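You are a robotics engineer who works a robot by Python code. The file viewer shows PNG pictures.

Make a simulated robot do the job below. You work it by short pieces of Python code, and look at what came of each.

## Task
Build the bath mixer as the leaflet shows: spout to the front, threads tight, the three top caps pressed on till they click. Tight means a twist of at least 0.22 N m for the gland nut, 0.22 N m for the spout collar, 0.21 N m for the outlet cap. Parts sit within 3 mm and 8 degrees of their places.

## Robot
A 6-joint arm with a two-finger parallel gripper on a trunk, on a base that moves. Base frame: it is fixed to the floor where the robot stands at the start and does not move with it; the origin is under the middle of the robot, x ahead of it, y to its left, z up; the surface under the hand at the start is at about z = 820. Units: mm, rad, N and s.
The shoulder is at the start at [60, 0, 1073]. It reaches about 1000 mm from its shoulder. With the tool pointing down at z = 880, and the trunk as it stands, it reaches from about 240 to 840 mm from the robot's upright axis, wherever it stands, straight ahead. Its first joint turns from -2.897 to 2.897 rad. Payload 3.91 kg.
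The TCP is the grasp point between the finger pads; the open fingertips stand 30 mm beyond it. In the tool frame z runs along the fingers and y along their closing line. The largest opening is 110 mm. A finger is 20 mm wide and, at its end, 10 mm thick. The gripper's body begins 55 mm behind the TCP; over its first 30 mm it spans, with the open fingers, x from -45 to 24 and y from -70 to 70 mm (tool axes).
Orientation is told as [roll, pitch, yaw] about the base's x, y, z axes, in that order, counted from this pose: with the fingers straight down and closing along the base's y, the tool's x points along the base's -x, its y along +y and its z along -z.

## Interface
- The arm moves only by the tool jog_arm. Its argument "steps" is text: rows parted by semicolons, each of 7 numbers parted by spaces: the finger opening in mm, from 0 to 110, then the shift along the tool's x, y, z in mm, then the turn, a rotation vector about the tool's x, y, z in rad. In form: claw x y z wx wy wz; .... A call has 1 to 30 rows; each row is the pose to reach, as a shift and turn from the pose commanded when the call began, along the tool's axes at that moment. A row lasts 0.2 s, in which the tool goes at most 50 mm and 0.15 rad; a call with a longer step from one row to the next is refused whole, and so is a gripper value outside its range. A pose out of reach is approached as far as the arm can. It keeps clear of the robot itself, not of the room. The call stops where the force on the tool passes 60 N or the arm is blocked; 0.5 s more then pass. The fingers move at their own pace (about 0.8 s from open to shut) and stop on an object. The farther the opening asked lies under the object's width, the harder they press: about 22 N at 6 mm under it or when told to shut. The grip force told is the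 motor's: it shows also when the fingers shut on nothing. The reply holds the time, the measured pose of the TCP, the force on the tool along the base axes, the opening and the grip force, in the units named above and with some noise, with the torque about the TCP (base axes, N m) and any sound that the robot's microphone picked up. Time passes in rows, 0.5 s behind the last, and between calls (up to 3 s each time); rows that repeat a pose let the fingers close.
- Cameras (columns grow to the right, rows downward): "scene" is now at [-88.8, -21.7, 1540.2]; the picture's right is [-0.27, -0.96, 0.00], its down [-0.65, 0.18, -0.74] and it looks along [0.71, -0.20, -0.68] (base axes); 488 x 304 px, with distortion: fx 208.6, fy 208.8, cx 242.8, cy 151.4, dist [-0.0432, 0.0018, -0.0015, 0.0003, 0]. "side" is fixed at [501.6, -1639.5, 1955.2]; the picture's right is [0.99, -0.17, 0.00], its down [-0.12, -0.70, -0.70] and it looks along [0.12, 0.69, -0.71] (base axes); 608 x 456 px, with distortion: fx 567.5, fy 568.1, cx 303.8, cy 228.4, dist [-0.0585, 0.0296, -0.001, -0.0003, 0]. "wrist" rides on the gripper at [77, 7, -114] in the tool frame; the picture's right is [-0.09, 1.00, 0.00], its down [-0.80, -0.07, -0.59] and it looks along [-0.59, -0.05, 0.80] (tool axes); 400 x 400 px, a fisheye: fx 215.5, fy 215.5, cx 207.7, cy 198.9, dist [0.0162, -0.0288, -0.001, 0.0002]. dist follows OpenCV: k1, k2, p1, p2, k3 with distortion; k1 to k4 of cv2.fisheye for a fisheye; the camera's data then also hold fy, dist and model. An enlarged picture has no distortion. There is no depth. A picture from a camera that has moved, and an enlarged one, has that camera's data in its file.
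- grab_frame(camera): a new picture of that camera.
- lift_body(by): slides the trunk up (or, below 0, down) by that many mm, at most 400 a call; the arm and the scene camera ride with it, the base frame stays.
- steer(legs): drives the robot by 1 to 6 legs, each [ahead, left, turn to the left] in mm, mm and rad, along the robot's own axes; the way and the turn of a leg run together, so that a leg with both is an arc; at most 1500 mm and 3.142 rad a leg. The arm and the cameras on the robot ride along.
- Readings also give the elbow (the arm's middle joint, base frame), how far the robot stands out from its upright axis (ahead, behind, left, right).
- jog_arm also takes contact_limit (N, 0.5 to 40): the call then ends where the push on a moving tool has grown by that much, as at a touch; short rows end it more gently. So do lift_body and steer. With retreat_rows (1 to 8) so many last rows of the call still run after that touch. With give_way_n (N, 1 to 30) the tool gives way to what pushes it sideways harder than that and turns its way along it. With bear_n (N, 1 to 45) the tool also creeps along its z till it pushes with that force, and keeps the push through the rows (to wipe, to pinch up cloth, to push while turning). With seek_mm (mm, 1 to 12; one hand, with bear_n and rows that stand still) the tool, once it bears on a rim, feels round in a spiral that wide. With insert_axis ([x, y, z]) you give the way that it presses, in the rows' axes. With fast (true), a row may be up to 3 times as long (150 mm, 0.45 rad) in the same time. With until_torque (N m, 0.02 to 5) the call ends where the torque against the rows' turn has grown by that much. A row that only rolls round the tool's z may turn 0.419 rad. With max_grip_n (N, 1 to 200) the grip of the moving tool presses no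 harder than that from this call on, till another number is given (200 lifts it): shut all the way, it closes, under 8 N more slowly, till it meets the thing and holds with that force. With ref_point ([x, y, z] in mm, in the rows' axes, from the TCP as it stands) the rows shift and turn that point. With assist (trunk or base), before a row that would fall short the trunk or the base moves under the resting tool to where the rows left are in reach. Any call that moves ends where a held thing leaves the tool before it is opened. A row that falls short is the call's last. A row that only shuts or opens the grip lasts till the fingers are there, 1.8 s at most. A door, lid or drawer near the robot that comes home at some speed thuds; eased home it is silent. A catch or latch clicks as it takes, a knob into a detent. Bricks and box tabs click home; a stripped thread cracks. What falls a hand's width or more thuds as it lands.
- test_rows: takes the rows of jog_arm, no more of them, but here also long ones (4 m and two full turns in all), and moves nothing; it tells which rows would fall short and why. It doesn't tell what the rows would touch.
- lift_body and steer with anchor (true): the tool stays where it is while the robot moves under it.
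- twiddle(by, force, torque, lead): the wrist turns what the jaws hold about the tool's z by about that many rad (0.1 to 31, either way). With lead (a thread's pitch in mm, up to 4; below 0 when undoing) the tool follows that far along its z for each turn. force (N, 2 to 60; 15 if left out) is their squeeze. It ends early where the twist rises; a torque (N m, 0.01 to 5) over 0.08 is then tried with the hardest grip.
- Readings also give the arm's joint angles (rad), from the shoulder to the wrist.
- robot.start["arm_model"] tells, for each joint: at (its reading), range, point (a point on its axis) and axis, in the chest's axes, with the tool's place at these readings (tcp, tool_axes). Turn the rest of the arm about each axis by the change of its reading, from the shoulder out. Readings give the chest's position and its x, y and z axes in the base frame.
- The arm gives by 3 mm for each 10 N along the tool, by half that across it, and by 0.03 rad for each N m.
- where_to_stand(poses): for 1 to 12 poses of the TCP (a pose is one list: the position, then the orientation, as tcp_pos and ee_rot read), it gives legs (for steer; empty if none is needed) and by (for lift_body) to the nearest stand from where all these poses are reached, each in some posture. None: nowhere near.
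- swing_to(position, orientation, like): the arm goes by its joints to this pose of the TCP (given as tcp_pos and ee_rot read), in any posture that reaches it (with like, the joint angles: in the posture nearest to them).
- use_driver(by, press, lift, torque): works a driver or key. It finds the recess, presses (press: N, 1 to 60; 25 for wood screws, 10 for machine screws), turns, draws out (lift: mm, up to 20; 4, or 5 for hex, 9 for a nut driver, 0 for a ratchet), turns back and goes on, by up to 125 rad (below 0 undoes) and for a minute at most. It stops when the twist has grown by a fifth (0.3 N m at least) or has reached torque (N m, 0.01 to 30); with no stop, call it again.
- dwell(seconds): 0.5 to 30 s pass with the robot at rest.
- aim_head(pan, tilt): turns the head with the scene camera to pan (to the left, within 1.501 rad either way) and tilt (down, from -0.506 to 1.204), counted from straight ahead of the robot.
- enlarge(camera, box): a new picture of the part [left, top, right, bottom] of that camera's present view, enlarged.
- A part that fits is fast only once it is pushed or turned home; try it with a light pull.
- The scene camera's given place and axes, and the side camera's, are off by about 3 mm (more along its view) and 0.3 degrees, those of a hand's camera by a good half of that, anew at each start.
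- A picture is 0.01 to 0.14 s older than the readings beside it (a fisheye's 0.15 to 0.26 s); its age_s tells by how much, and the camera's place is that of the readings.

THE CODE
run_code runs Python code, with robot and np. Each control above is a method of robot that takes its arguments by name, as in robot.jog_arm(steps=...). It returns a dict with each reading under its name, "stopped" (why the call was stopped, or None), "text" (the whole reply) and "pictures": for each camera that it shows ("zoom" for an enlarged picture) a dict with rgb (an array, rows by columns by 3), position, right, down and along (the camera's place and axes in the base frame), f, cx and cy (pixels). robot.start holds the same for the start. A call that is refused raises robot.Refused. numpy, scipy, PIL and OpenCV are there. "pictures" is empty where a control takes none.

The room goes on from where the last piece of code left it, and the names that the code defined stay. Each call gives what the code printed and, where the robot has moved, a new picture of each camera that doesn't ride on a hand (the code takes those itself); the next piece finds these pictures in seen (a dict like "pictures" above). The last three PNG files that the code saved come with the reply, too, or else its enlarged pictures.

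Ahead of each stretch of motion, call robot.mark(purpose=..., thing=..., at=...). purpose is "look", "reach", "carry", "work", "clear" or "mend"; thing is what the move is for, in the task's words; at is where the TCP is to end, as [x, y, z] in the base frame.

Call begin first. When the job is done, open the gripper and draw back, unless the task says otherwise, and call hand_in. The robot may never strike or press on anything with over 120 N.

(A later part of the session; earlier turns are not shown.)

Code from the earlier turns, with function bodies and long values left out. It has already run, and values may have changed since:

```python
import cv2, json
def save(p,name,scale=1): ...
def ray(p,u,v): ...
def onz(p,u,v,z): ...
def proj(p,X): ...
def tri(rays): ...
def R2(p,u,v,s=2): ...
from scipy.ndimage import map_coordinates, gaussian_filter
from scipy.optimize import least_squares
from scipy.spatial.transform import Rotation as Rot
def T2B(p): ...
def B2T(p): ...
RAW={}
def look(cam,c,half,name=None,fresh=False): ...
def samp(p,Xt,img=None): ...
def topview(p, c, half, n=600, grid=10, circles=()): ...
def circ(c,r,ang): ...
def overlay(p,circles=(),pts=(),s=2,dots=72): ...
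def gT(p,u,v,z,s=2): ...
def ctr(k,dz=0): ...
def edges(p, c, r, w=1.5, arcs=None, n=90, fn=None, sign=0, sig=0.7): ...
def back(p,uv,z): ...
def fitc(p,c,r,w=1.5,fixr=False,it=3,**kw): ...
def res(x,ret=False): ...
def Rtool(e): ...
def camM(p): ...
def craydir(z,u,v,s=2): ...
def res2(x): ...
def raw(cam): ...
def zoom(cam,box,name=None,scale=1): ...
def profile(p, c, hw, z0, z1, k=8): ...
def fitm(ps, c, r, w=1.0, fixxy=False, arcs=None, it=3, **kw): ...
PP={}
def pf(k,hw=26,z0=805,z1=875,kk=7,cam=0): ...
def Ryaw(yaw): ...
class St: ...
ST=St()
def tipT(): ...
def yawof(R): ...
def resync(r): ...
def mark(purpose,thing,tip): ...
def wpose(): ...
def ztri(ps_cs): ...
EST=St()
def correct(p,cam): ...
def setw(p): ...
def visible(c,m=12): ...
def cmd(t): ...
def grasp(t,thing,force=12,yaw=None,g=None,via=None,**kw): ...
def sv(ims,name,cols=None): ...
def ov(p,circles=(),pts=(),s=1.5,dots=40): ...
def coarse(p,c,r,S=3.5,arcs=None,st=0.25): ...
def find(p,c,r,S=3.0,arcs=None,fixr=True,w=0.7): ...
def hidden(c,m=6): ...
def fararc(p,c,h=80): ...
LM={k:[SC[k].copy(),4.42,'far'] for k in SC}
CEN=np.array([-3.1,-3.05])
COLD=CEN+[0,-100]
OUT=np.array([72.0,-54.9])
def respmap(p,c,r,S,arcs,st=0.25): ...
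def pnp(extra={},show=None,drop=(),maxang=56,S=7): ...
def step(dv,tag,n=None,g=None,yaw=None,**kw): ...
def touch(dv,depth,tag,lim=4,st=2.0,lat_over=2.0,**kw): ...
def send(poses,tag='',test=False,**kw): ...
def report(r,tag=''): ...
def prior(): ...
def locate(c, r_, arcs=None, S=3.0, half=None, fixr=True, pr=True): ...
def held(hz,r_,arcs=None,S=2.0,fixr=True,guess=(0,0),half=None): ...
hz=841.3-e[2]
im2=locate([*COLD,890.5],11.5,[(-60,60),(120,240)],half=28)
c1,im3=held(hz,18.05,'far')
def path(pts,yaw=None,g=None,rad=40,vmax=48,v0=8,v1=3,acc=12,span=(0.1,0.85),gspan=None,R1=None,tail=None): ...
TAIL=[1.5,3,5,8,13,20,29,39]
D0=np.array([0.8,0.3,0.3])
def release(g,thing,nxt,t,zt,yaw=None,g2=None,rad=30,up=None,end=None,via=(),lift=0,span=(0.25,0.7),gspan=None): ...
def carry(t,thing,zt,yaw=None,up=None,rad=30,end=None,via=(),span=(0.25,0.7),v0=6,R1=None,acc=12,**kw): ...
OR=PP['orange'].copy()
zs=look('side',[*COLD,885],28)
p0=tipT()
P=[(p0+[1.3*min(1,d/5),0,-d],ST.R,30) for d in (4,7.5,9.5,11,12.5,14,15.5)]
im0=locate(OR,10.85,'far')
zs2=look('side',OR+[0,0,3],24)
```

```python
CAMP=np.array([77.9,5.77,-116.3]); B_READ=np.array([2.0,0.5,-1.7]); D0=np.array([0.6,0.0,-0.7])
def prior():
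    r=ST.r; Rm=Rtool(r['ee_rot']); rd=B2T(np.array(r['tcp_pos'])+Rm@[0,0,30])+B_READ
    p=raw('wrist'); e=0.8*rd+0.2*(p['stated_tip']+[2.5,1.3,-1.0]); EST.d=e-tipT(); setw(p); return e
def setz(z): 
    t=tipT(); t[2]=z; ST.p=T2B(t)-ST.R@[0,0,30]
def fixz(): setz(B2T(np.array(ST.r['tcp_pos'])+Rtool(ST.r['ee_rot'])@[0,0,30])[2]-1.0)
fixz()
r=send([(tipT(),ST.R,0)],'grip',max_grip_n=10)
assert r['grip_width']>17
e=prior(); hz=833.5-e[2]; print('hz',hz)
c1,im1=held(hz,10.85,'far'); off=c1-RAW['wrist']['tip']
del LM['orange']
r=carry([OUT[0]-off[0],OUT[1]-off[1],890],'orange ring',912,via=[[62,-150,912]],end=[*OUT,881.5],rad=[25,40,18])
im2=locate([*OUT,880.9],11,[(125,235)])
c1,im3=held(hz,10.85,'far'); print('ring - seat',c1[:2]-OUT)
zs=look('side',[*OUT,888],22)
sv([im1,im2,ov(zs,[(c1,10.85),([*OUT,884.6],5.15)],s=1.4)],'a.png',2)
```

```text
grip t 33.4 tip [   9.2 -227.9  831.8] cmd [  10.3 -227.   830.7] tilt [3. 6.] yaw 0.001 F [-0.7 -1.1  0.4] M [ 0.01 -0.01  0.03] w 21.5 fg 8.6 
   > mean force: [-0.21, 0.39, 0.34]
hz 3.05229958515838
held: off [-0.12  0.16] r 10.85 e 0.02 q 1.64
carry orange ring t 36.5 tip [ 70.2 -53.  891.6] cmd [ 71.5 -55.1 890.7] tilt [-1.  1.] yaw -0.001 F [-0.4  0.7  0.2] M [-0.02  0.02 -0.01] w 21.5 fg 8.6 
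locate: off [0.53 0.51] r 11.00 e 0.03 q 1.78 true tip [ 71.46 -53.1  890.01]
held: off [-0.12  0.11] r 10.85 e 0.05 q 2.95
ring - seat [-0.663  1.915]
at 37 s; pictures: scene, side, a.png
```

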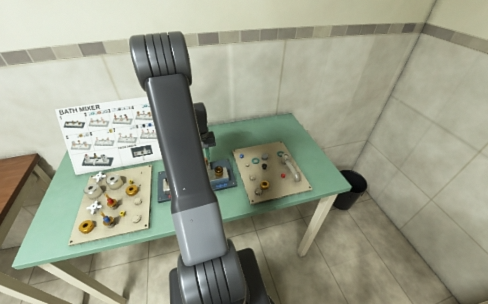

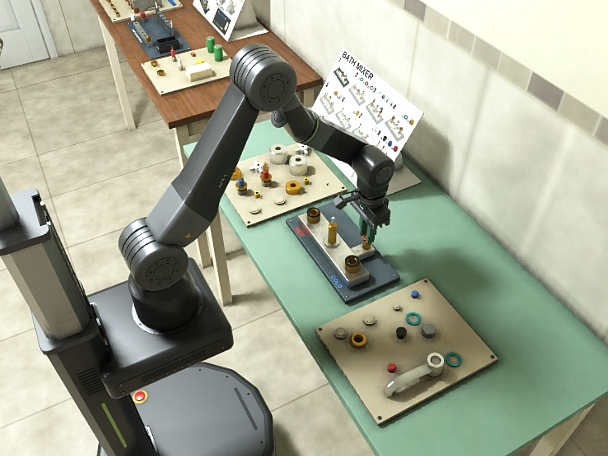

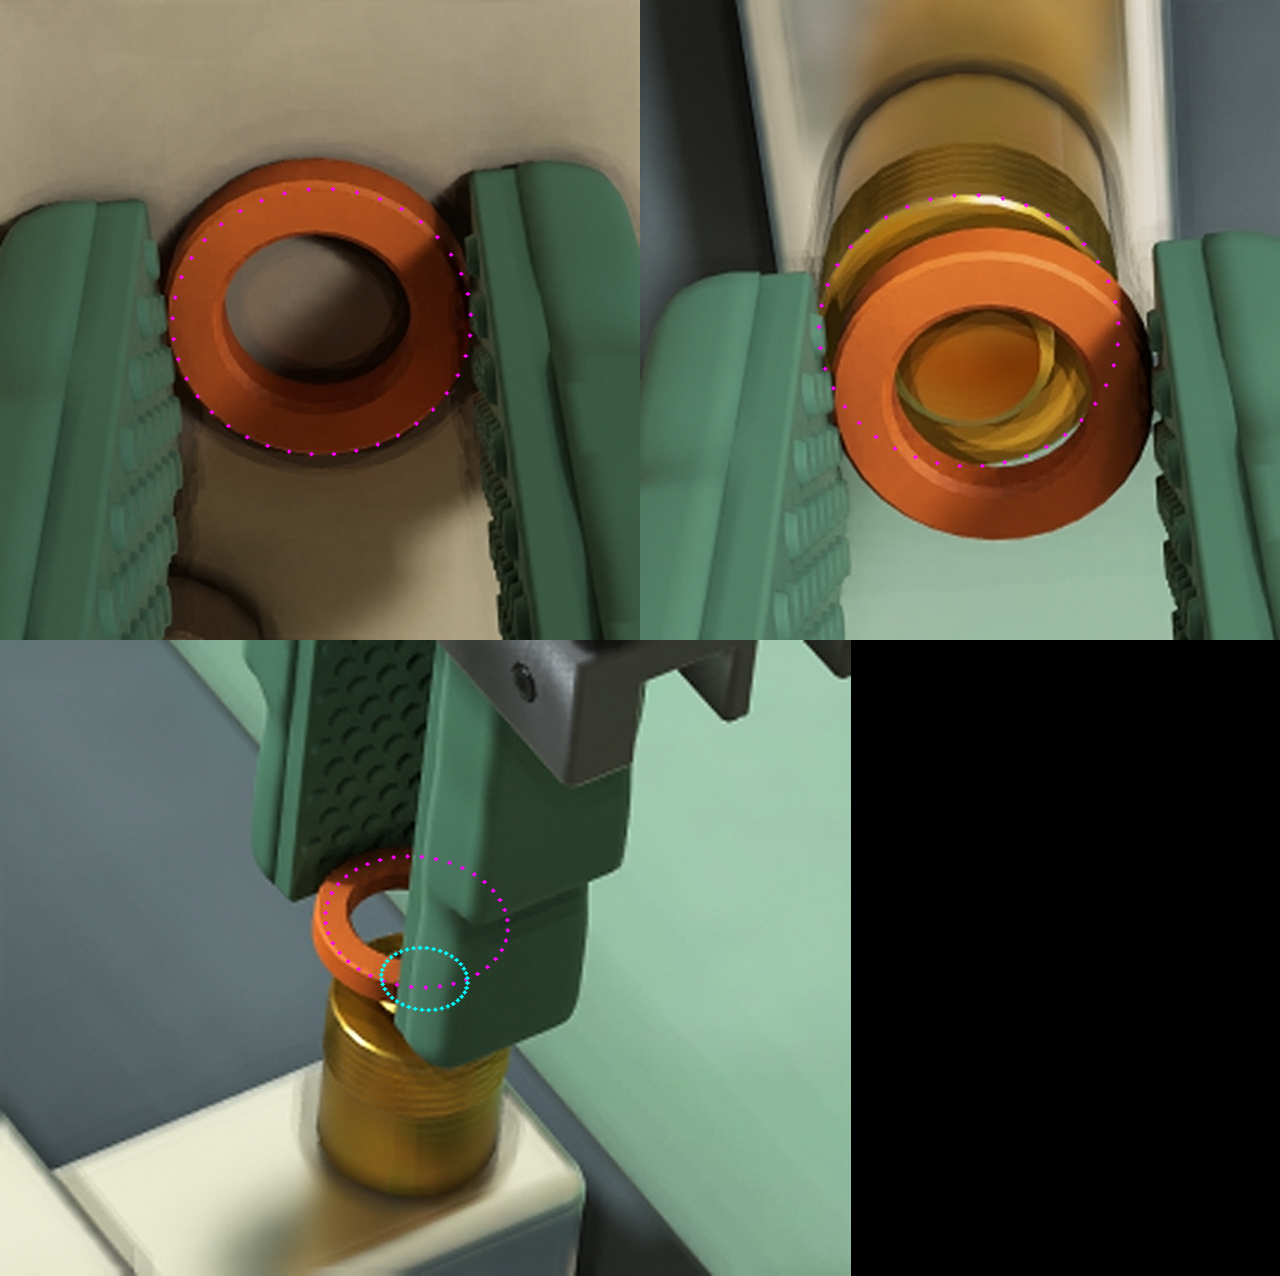

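```python
def side_lat(c,r_,z0,z1,side=-1,w=3.0,show=True,cam='side'):
    # offset of an upright cylinder's silhouette (side=-1: left edge in the picture) from where c,r_ puts it
    c=np.array(c,float); p=look(cam,[c[0],c[1],(z0+z1)/2],r_+14+abs(z1-z0)/2,fresh=True)
    d=B2T(p['position'])[:2]-c[:2]; d/=np.linalg.norm(d); e=np.array([-d[1],d[0]])
    s=np.arange(side*r_-w,side*r_+w,0.05); zz=np.linspace(z0,z1,15); Z,S_=np.meshgrid(zz,s,indexing='ij')
    im=samp(p,np.stack([c[0]+S_*e[0],c[1]+S_*e[1],Z],-1),gaussian_filter(np.asarray(p['rgb'],float),(.7,.7,0)))
    g=gaussian_filter(np.linalg.norm(np.gradient(im,axis=1),axis=2).mean(0),2); i=g.argmax(); off=s[i]-side*r_
    k=10; pim=profile(p,c,r_+8,z0-r_-6,z1+r_+8,k); x=int((s[i]+r_+8)*k); cv2.line(pim,(x,int((r_+8)*k)),(x,int((z1+r_+8-z0)*k)),(255,0,255),1)
    for sx in (-1,1): x=int((sx*r_+r_+8)*k); cv2.line(pim,(x,0),(x,25),(0,255,255),2)
    return off,e,pim
def side_a(c,dl,r_,z0,z1,**kw):
    off,e,pim=side_lat(c,r_,z0,z1,**kw); da=(off-e[1]*dl)/e[0]; print('side: lateral %.2f -> da %.2f (dl %.2f)'%(off,da,dl)); return da,pim
r=step([0.9,-0.3,-4.0],'lower',n=3)
im2=locate([*OUT,880.9],11,[(115,245)])
c1,im3=held(hz,10.85,'far'); print('ring - seat',c1[:2]-OUT)
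da,pim=side_a(OUT,c1[1]-OUT[1],11,c1[2]-1.5,c1[2])
sv([im2,pim],'a.png',2)
```

```text
lower t 37.5 tip [ 69.9 -55.  889.3] cmd [ 72.4 -55.4 886.7] tilt [-1.  0.] yaw -0.001 F [ 0.7 -0.1  0.2] M [ 0.03 -0.02  0.01] w 21.5 fg 8.5 
locate: off [ 0.2  -0.94] r 11.00 e 0.03 q 1.77 true tip [ 71.73 -53.38 887.66]
held: off [-0.12  0.11] r 10.85 e 0.05 q 2.95
ring - seat [-0.39  1.63]
side: lateral 2.20 -> da 4.01 (dl 1.63)
at 37 s; pictures: scene, side, a.png
```

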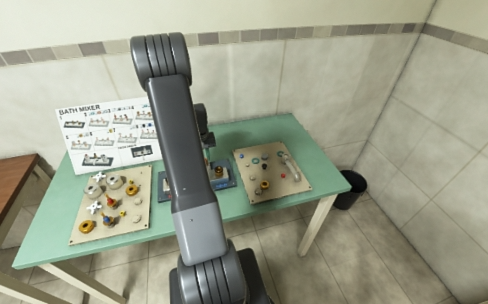

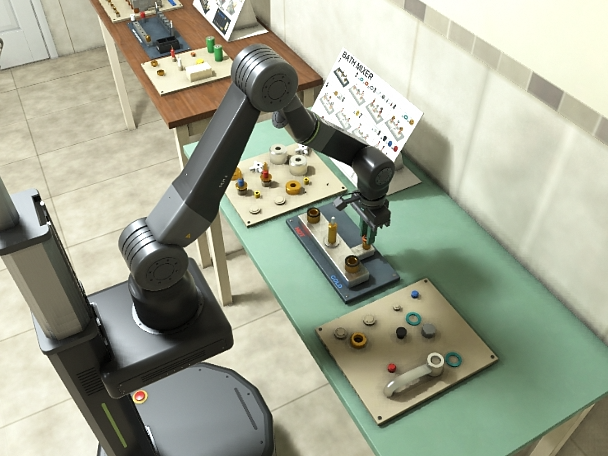

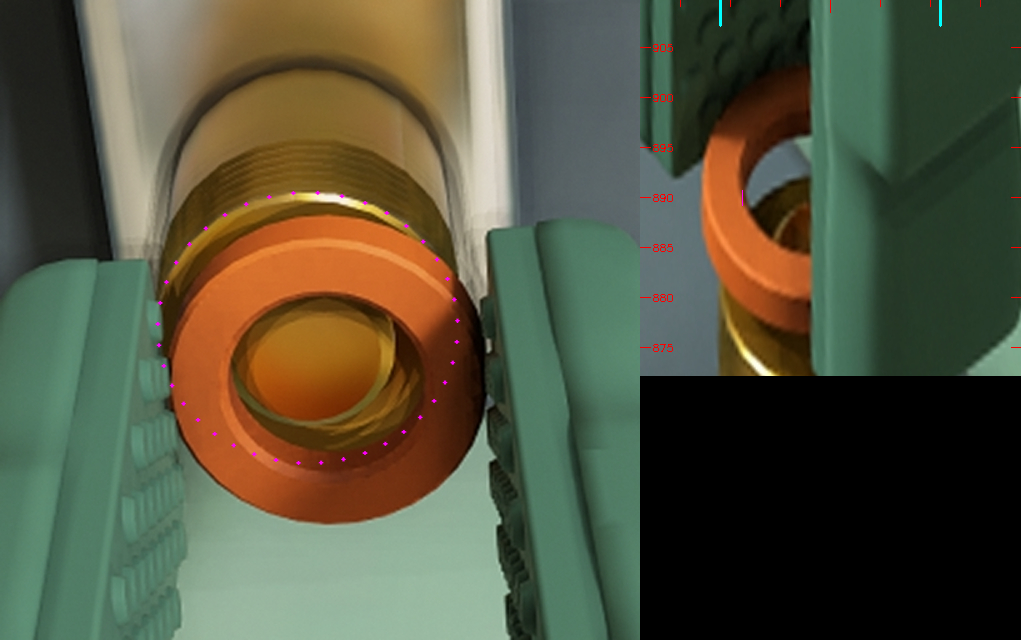

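```python
r=touch([0.8,-1.4],9,'seat ring',lim=5,st=1.3,lat_over=1.3)
im2=locate([*OUT,884.6],5.15,None,half=22,S=2)
c1,im3=held(hz,10.85,'far'); print('ring - seat',c1[:2]-OUT)
da,pim=side_a(OUT,c1[1]-OUT[1],11,c1[2]-1.5,c1[2],w=2)
sv([im2,pim],'a.png',2)
```

```text
seat ring t 39.2 tip [ 71.8 -56.6 884.9] cmd [ 73.2 -56.8 880.9] tilt [-1.  0.] yaw -0.001 F [1.  0.4 2.8] M [ 0.08 -0.02  0.  ] w 21.5 fg 9.2 | STOP: stopped in row 6: the force on the tool changed by as much as was aske
locate: off [ 0.93 -1.25] r 5.15 e 0.10 q 2.06 true tip [ 72.76 -54.82 883.03]
held: off [-0.13  0.16] r 10.85 e 0.03 q 3.00
ring - seat [0.63 0.24]
side: lateral 0.35 -> da 0.62 (dl 0.24)
at 39 s; pictures: scene, side, a.png
```

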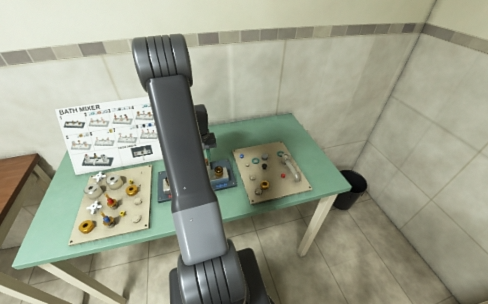

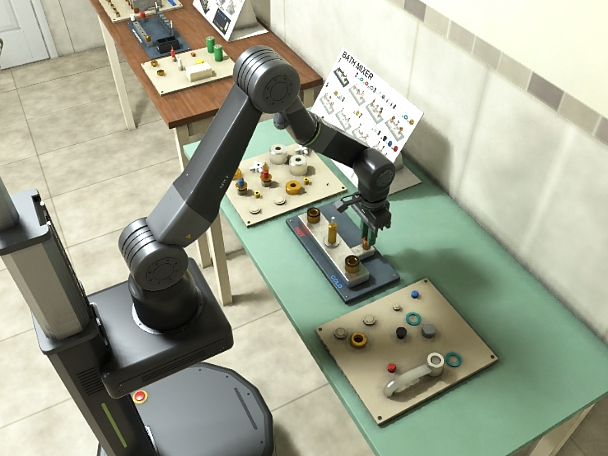

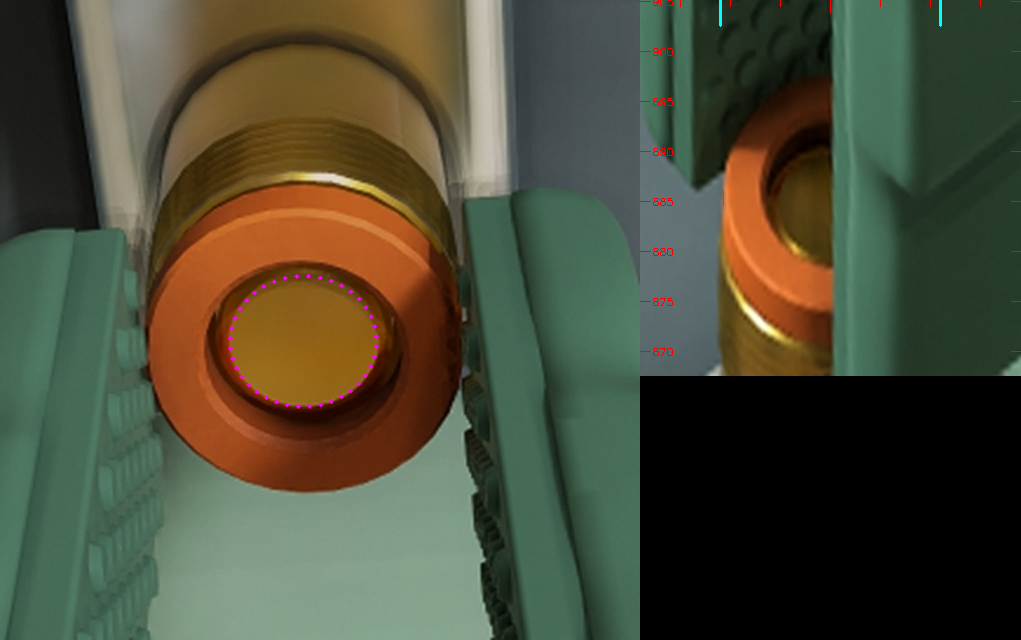

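```python
T1=PP['teal1'].copy(); YW=-0.62
r=release(30,'orange ring','teal ring',[T1[0],T1[1],842],905,g2=45,yaw=YW,lift=2.0,end=[T1[0],T1[1],830.3],rad=22)
im0=locate(T1,18.35,'far')
zs=look('side',[*OUT,880],22);zs2=look('side',T1+[0,0,5],45)
sv([im0,ov(zs,[([*OUT,884.8],10.85)],s=1),ov(zs2,[(T1,18.35)],s=1)],'a.png')
```

```text
open t 39.9 tip [ 71.3 -58.2 886.4] cmd [ 73.2 -56.8 882.9] tilt [0. 1.] yaw -0.001 F [-0.7  0.2  0.3] M [0.01 0.03 0.01] w 30.5 fg 0.0 
to teal ring t 43.5 tip [  56.6 -290.3  845.2] cmd [  58.6 -289.   842.7] tilt [-1.  3.] yaw -0.619 F [-0.5 -1.2  0.1] M [0.01 0.02 0.03] w 45.4 fg 0.1 
locate: off [-0.91 -1.34] r 18.35 e 0.03 q 2.40 true tip [  59.28 -288.12  843.47]
at 44 s; pictures: scene, side, a.png
```

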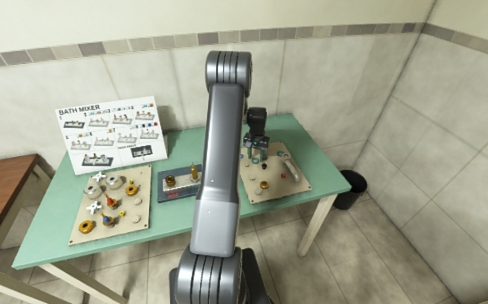

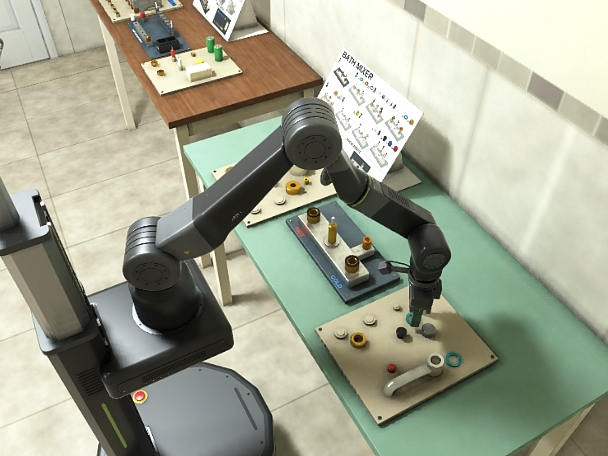

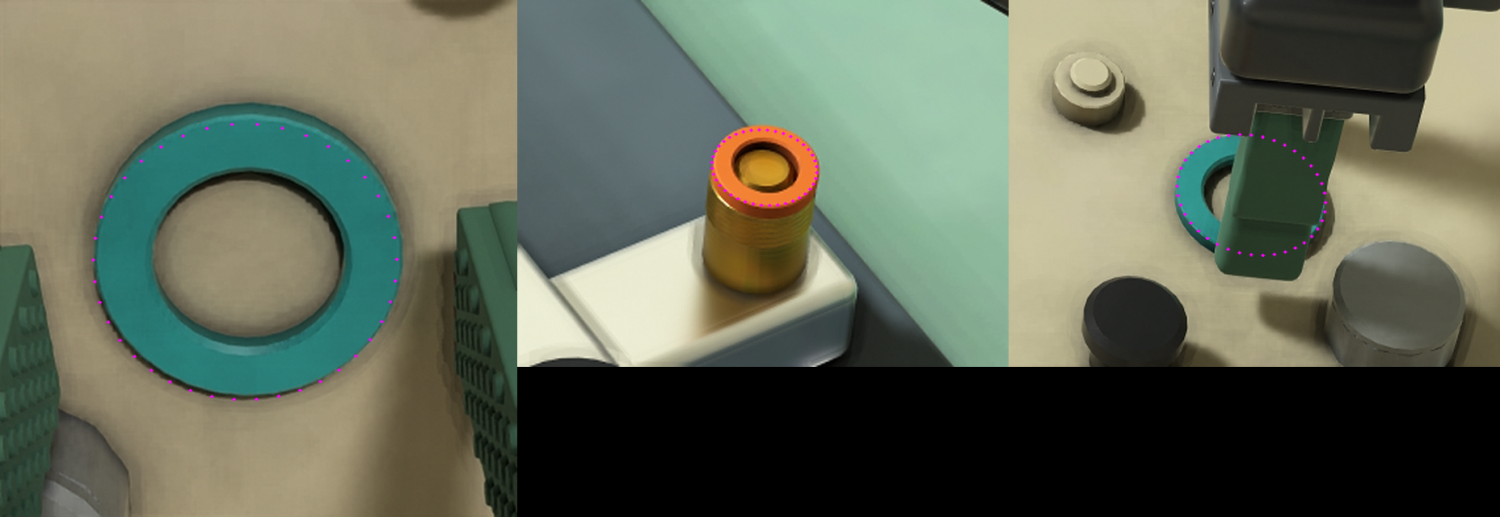

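```python
def chroma(S): return S/(S.sum(-1,keepdims=True)+20)
FN=dict(teal=lambda S:(chroma(S)[...,1]-chroma(S)[...,0])*500,gold=lambda S:(chroma(S)[...,0]-chroma(S)[...,2])*500,
        blue=lambda S:(chroma(S)[...,2]-chroma(S)[...,0])*500,red=lambda S:(chroma(S)[...,0]-chroma(S)[...,1])*500,lum=lambda S:S.mean(-1))
def arcs_of(p,c,a):
    d=np.array(c[:2])-B2T(p['position'])[:2]; t=np.degrees(np.arctan2(d[1],d[0]))
    if a is None: return None
    return [(t+x0,t+x1) for x0,x1 in a]          # 0 = far side, 180 = near side
FAR=[(-55,55)];NEAR=[(125,235)]
def fitset(p,c,specs,S=2.5,w=0.7):
    # specs: (z, r, arcs, colour function name or None, sign) of circles on one upright axis
    c=np.array(c[:2],float); st=0.25; tot=0
    for z,r_,a,fn,sg in specs:
        m=respmap2(p,[*c,z],r_,S,arcs_of(p,c,a),FN.get(fn),sg); tot=tot+m
    i,j=np.unravel_index(tot.argmax(),tot.shape); c=c+np.array([i,j])*st-S
    for it in range(3):
        Q=[];R_=[];I=[]
        for k,(z,r_,a,fn,sg) in enumerate(specs):
            uv=edges(p,[*c,z],r_,w,arcs=arcs_of(p,c,a),fn=FN.get(fn),sign=sg,n=120)
            if len(uv): Q.append(back(p,uv,z)[:,:2]);R_+=[r_]*len(uv);I+=[k]*len(uv)
        Q=np.concatenate(Q);R_=np.array(R_);I=np.array(I)
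        s=least_squares(lambda x:np.linalg.norm(Q-x,axis=1)-R_,c,loss='cauchy',f_scale=0.25); c=s.x
    info=' '.join('%.2f/%d'%(np.median(s.fun[I==k]),(I==k).sum()) if (I==k).any() else '-' for k in range(len(specs)))
    im=cv2.resize(np.asarray(p['rgb']).astype(np.uint8),None,fx=1.6,fy=1.6,interpolation=cv2.INTER_CUBIC)
    for k,(z,r_,a,fn,sg) in enumerate(specs):
        ang=np.concatenate([np.arange(a0,a1+1,10) for a0,a1 in (arcs_of(p,c,a) or [(0,350)])])
        for u,v in (proj(p,T2B(circ([*c,z],r_,np.radians(ang))))+0.5)*1.6-0.5: cv2.circle(im,(int(u*8),int(v*8)),11,(255,0,255),-1,cv2.LINE_AA,3)
    return c,info,im
def respmap2(p,c,r,S,arcs,fn,sg,st=0.25):
    half=r+S+1; n=int(2*half/st)+1; s=np.linspace(-half,half,n); A,L=np.meshgrid(s,s,indexing='ij')
    im=gaussian_filter(samp(p,np.stack([A+c[0],L+c[1],0*A+c[2]],-1)),(1.2,1.2,0))
    if fn is not None: im=fn(im)[...,None]
    ga,gl=np.gradient(im,axis=(0,1)); ang=np.linspace(0,360,72,endpoint=False)
    if arcs: ang=ang[np.any([((ang-a0)%360)<=(a1-a0) for a0,a1 in arcs],0)]
    o=np.arange(-S,S+1e-6,st); best=np.zeros((len(o),len(o))); k=(n-1)/(2*half)
    for t in np.radians(ang):
        g=ga*np.cos(t)+gl*np.sin(t); g=np.maximum(g[...,0]*sg,0) if sg else np.linalg.norm(g,axis=2)
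        I,J=np.meshgrid((o+r*np.cos(t)+half)*k,(o+r*np.sin(t)+half)*k,indexing='ij'); best+=map_coordinates(np.sqrt(g),[I,J],order=1)
    return best/72
def loc2(c,specs,half=None,S=3.0,pr=True):
    if pr: prior()
    zm=np.mean([s[0] for s in specs]); z=look('wrist',[c[0],c[1],zm],half or max(s[1] for s in specs)+11)
    c1,info,im=fitset(z,c,specs,S); EST.d[:2]+=np.array(c[:2])-c1; setw(RAW['wrist'])
    print('loc: off',(c1-c[:2]).round(2),info,'true tip',RAW['wrist']['tip'].round(2)); return im
def held2(specs,half=None,S=2.5,guess=(0,0)):
    tip=RAW['wrist']['tip']; specs=[(tip[2]+s[0],*s[1:]) for s in specs]; c=tip[:2]+guess
    z=look('wrist',[*c,np.mean([s[0] for s in specs])],half or max(s[1] for s in specs)+11); c1,info,im=fitset(z,c,specs,S)
    print('held: off',(c1-tip[:2]).round(2),info,'at',c1.round(2)); return c1,im
def teal_specs(zt): return [(zt-0.4,18.45,FAR,'teal',-1),(zt-3.4,18.45,NEAR,'teal',-1),(zt-0.5,11.65,NEAR,'teal',1),(zt-3.3,11.65,FAR,'teal',1)]
im0=loc2(T1,teal_specs(833.7))
def touch_grip(t,thing,force,g=None):
    tip=RAW['wrist']['tip']; dv=np.array(t[:2])-tip[:2]; h=tip[2]-829.8; p0=tipT(); mark('reach',thing,[t[0],t[1],830])
    ds=[min(4,h-5),h-5,h-2.8,h-1.2,h+0.3,h+1.8,h+3.3,h+4.8]
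    r=send([(p0+[*(dv*min(1,d/5)),-d],ST.R,g or ST.g) for d in ds],'touch tray',contact_limit=3); fixz()
    return send([(tipT(),ST.R,0)],'grip',max_grip_n=force)
r=touch_grip(T1,'teal ring',12,g=43)
assert r['grip_width']>32
e=prior(); hz=833.7-e[2]; print('hz',hz)
c1,im1=held2(teal_specs(hz)); off=c1-RAW['wrist']['tip'][:2]
del LM['teal1']
sv([im0,im1],'a.png')
```

```text
loc: off [-1.07 -0.61] 0.17/36 0.44/36 0.02/36 0.03/36 true tip [  59.43 -288.85  843.47]
touch tray t 45.5 tip [  57.6 -289.5  831.6] cmd [  58.4 -289.1  828. ] tilt [-0. -2.] yaw -0.618 F [-0.   0.2 -1.1] M [-0.02 -0.03 -0.02] w 43.5 fg 0.1 | STOP: stopped in row 7: the force on the tool changed by as much as was aske
grip t 46.5 tip [  57.6 -289.2  831.8] cmd [  58.4 -289.1  830.6] tilt [1. 2.] yaw -0.618 F [ 0.3  0.2 -0.3] M [-0.02  0.01  0.  ] w 36.3 fg 10.3 
   > mean force: [0.14, -0.14, -0.28]
hz 3.475411063359161
held: off [-0.04 -0.  ] 0.15/37 0.52/37 0.06/36 0.04/37 at [  59.58 -288.53]
at 46 s; pictures: scene, side, a.png
```

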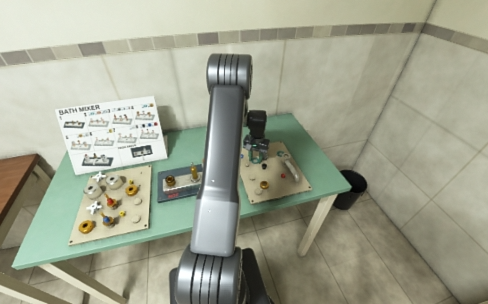

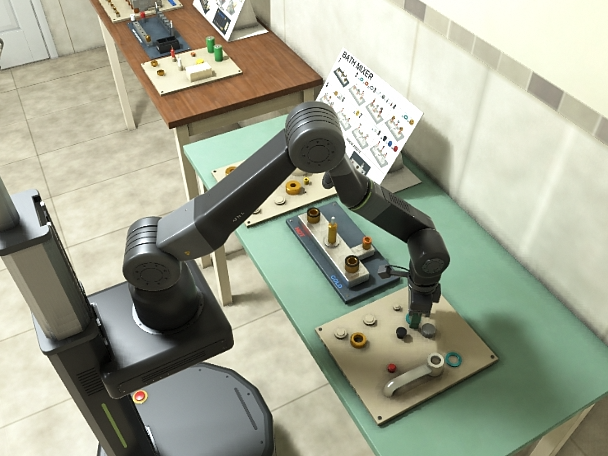

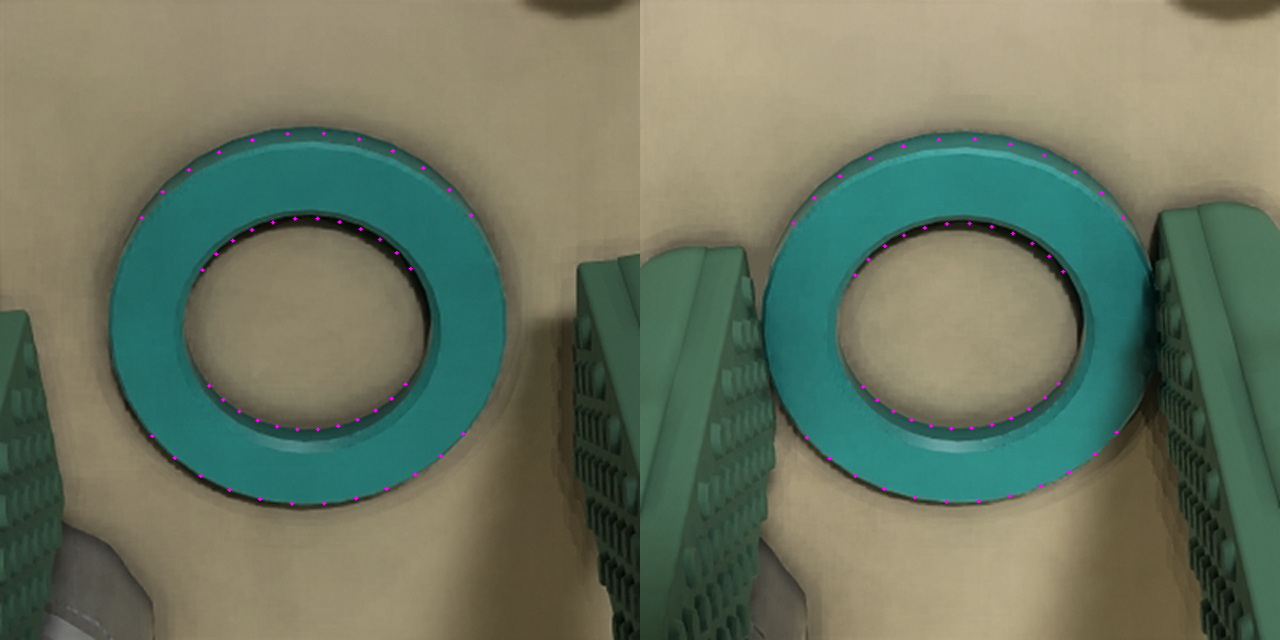

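```python
YS=-0.56
r=carry([CEN[0]-off[0],CEN[1]-off[1],935.5],'teal ring',985,yaw=YS,up=925,end=[*CEN,872],rad=[50,20],via=[])
POST=[(928.9,11.05,NEAR,None,0),(931,9.0,None,None,0)]
prior(); z=look('wrist',[*CEN,940],32)
c1,im1=held2(teal_specs(hz),half=32)
zs=look('side',[*CEN,938],30)
sv([ov(z,[([*CEN,929],11.05),([*CEN,955.6],3),([*CEN,931],4)],s=1.6),im1,ov(zs,[([*c1,RAW['wrist']['tip'][2]+hz],18.6)],s=1.4)],'a.png',2)
```

```text
carry teal ring t 50.3 tip [ -4.7  -2.9 937.4] cmd [ -3.7  -3.  936.2] tilt [-3.  4.] yaw -0.561 F [-0.1  0.1 -0.5] M [-0.01 -0.01  0.01] w 36.3 fg 9.9 
held: off [-0.17  0.11] 0.23/37 0.44/35 0.00/37 0.11/23 at [-2.96 -2.16]
at 50 s; pictures: scene, side, a.png
```

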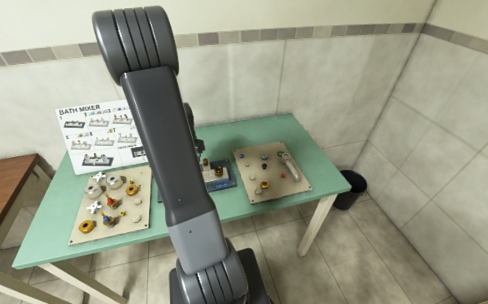

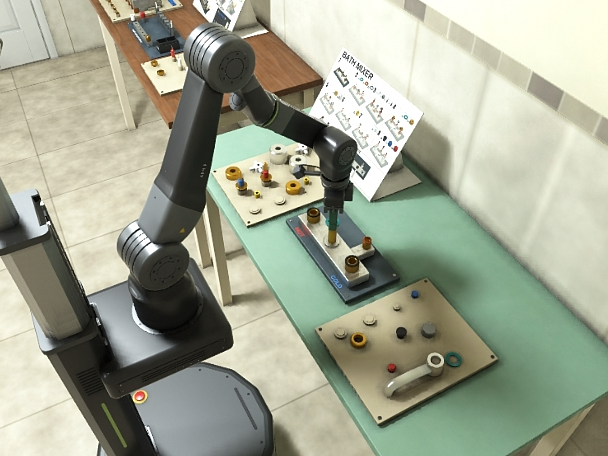

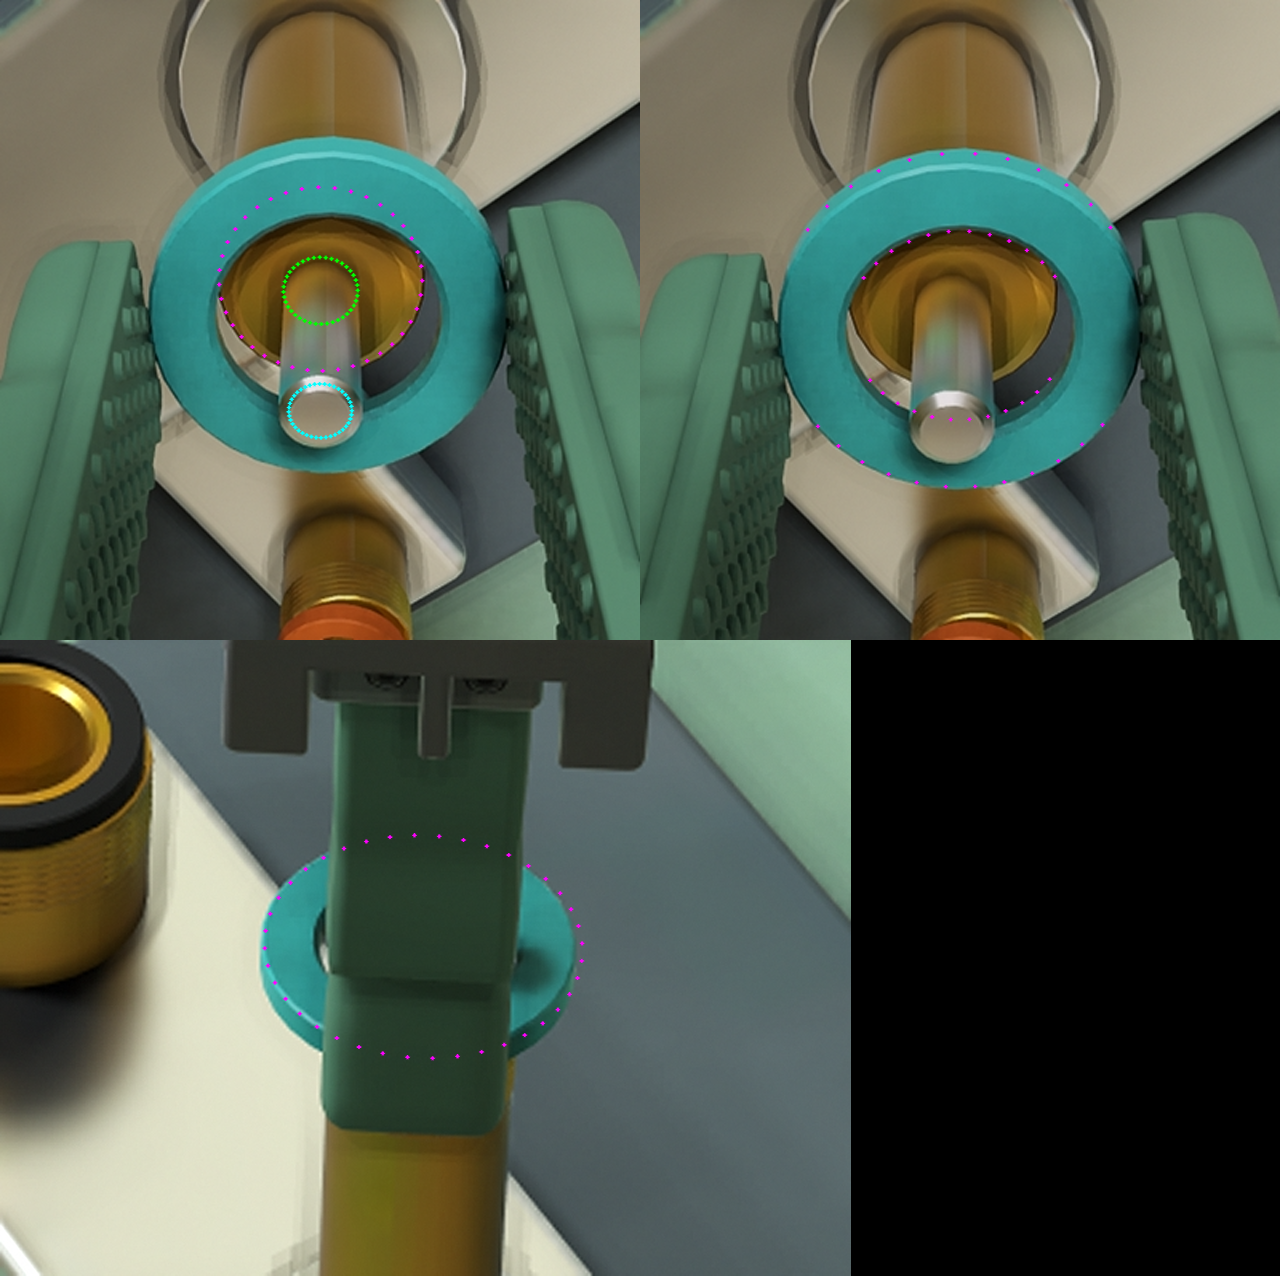

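```python
p0=tipT(); dv=np.array([0.3,-1.1])
ds=[1.2,2.6,4.2,6,8,10.5,14]+list(np.arange(19,60,5))+[62]
r=send([(p0+[*(dv*min(1,d/2.5)),-d],ST.R,ST.g) for d in ds],'slide down',contact_limit=4)
prior(); c1,im1=held2(teal_specs(hz),half=32)
zs=look('side',[*CEN,RAW['wrist']['tip'][2]],36)
sv([im1,ov(zs,[([*CEN,872.9],18.6)],s=1.4)],'a.png',2)
```

```text
slide down t 54.0 tip [ -4.   -3.8 875.6] cmd [ -3.4  -4.1 874.2] tilt [-3.  4.] yaw -0.561 F [0.5 0.8 0.6] M [0.02 0.   0.03] w 36.3 fg 10.9 
held: off [-0.63  0.28] 0.34/16 0.11/37 -0.08/37 0.09/24 at [-2.91 -2.81]
at 54 s; pictures: scene, side, a.png
```

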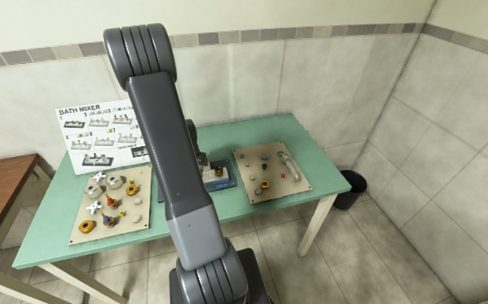

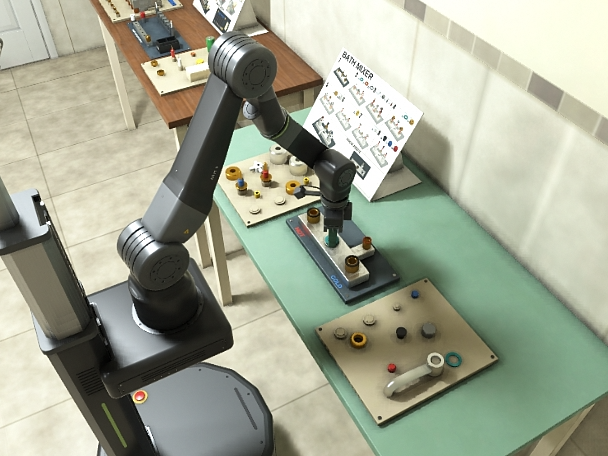

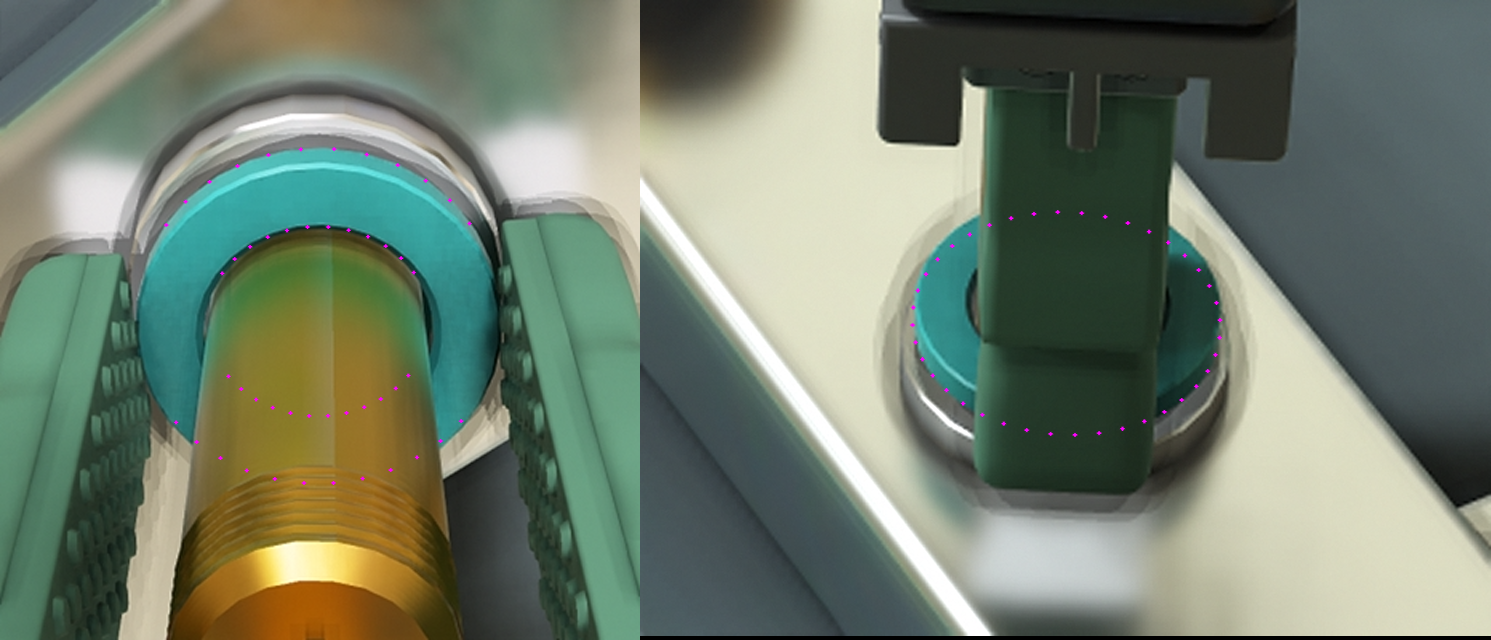

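```python
GC=np.array([66.4,-336.9])
r=release(45,'teal ring','outlet cap',[*GC,856],975,g2=42,yaw=YS,lift=-1.5,end=[*GC,833],rad=[16,60])
GREY=lambda zt:[(zt-1.0,15.9,FAR,None,0),(zt-1.0,15.9,[(60,90),(270,300)],None,0)]
im0=loc2(GC,GREY(847))
zs=look('side',[*CEN,875],32);zs2=look('side',[*GC,845],32)
sv([im0,ov(zs,[([*CEN,872.8],18.6)],s=1),ov(zs2,[([*GC,846],15.9)],s=1)],'a.png')
```

```text
open t 54.8 tip [ -5.7  -3.2 874.8] cmd [ -3.4  -4.1 872.7] tilt [-3.  4.] yaw -0.561 F [0.3 0.1 0.1] M [ 0.03  0.05 -0.01] w 45.1 fg 0.0 
to outlet cap t 59.2 tip [  63.2 -336.3  858.7] cmd [  65.8 -336.9  856.7] tilt [6. 1.] yaw -0.560 F [ 0.   0.1 -0.3] M [ 0.01 -0.03  0.02] w 41.9 fg 0.1 
loc: off [0.1  0.33] -0.02/35 0.19/19 true tip [  65.36 -336.3   856.96]
at 59 s; pictures: scene, side, a.png
```

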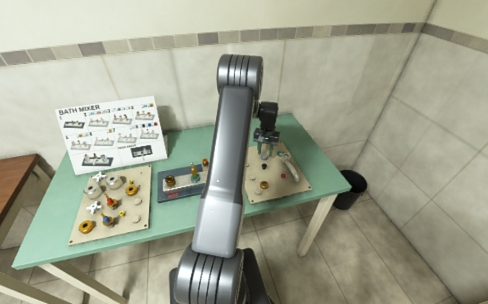

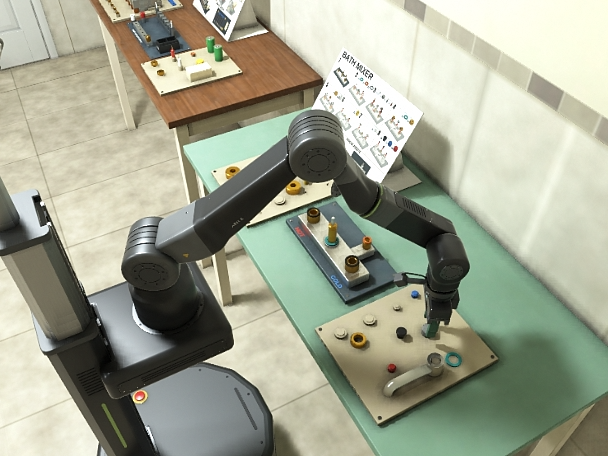

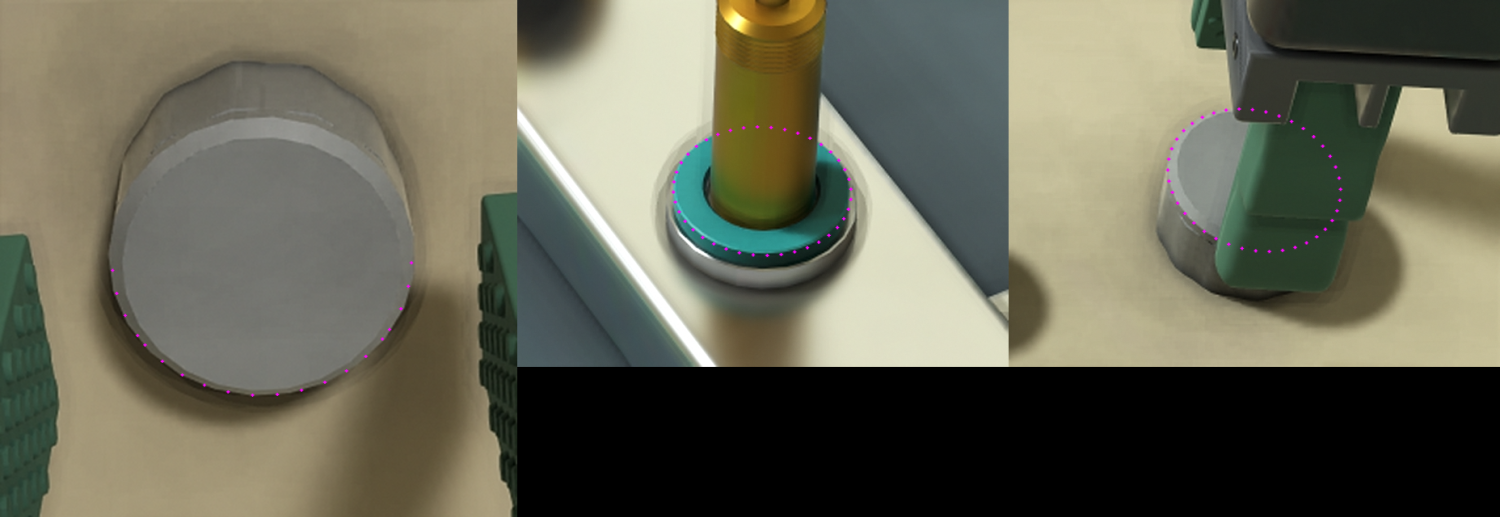

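```python
def cyl_lat(cam,c,r_,z0,z1,sides=(-1,1),w=2.5,fn=None,k=9,pad=8):
    # sideways offset of an upright cylinder from c, by its outline
    c=np.array(c[:2],float); p=look(cam,[c[0],c[1],(z0+z1)/2],r_+10+abs(z1-z0)/2)
    d=B2T(p['position'])[:2]-c; D=np.linalg.norm(d); d/=D; e=np.array([-d[1],d[0]]); rr=r_/np.sqrt(1-(r_/D)**2)
    o=np.arange(-w,w,0.05); zz=np.linspace(z0,z1,21); img=gaussian_filter(np.asarray(p['rgb'],float),(.7,.7,0)); G=[]
    for sd in sides:
        Z,S_=np.meshgrid(zz,o+sd*rr,indexing='ij'); im=samp(p,np.stack([c[0]+S_*e[0],c[1]+S_*e[1],Z],-1),img)
        if fn: im=FN[fn](im)[...,None]
        G.append(gaussian_filter(np.median(np.linalg.norm(np.gradient(im,axis=1),axis=2),0),2))
    i0=sum(gaussian_filter(np.sqrt(g),5) for g in G).argmax(); offs=[]
    for g in G:
        a=max(0,i0-10); offs.append(o[a+g[a:i0+11].argmax()])
    pim=profile(p,c,r_+pad,z0-r_-6,z1+r_+8,k)
    for sd,of in zip(sides,offs):
        x=int((of+sd*rr+r_+pad)*k); cv2.line(pim,(x,int((r_+8)*k)),(x,int((z1+r_+8-z0)*k)),(255,0,255),1)
    for sx in (-1,1): x=int((sx*rr+r_+pad)*k); cv2.line(pim,(x,0),(x,25),(0,255,255),2)
    print('  %s outline offsets'%cam,np.round(offs,2),'along',e.round(2)); return float(np.mean(offs)),e,pim
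def combine(seat,held_off,wl,sl):
    # wl: the seat's sideways offset in the hand camera; sl: the held part's sideways offset from the seat in the side camera
    part=RAW['wrist']['tip'][:2]+held_off
    A=np.array([wl[1],sl[1]]); b=np.array([(part-seat)@wl[1]-wl[0],sl[0]]); x=np.linalg.solve(A,b)
    print('part - seat',x.round(2),' (by the readings',(part-seat).round(2),')'); return x
r=grasp([*GC,833],'outlet cap',force=20)
assert r['grip_width']>27
e=prior(); hz=847-e[2]; print('hz',hz)
c1,im1=held2([(hz-1.0,15.9,FAR,None,0),(hz,14.6,NEAR,None,0)]); off=c1-RAW['wrist']['tip'][:2]
del LM['grey']
r=carry([OUT[0]-off[0],OUT[1]-off[1],892.5],'outlet cap',915,end=[*OUT,878],rad=[30,18])
e=prior(); c1,im2=held2([(hz-1.0,15.9,FAR,None,0),(hz,14.6,NEAR,None,0)]); off=c1-e[:2]
wl=cyl_lat('wrist',OUT,11,860,868); sl=cyl_lat('side',OUT,16,e[2]+4,e[2]+11)
x=combine(OUT,off,wl,sl)
sv([im2,wl[2],sl[2]],'a.png')
```

```text
grasp outlet cap t 61.3 tip [  64.9 -337.2  833.3] cmd [  66.8 -337.5  832.7] tilt [ 1. -1.] yaw -0.561 F [-0.5  0.3  0. ] M [-0.02 -0.02 -0.01] w 30.7 fg 21.8 
hz 15.235859208890815
held: off [ 0.04 -0.15] 0.12/36 0.12/35 at [  67.01 -336.84]
carry outlet cap t 65.7 tip [ 69.1 -55.1 892.6] cmd [ 71.4 -54.7 893.2] tilt [-2. -1.] yaw -0.561 F [ 0.8 -0.5 -0.5] M [-0.01 -0.03 -0.02] w 30.7 fg 22.1 
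held: off [-0.04 -0.17] 0.10/36 0.10/33 at [ 71.31 -54.76]
  wrist outline offsets [2.45 2.45] along [-0.59 -0.81]
  side outline offsets [-0.9  -1.55] along [ 0.79 -0.61]
part - seat [0.32 2.44]  (by the readings [-0.69  0.14] )
at 66 s; pictures: scene, side, a.png
```

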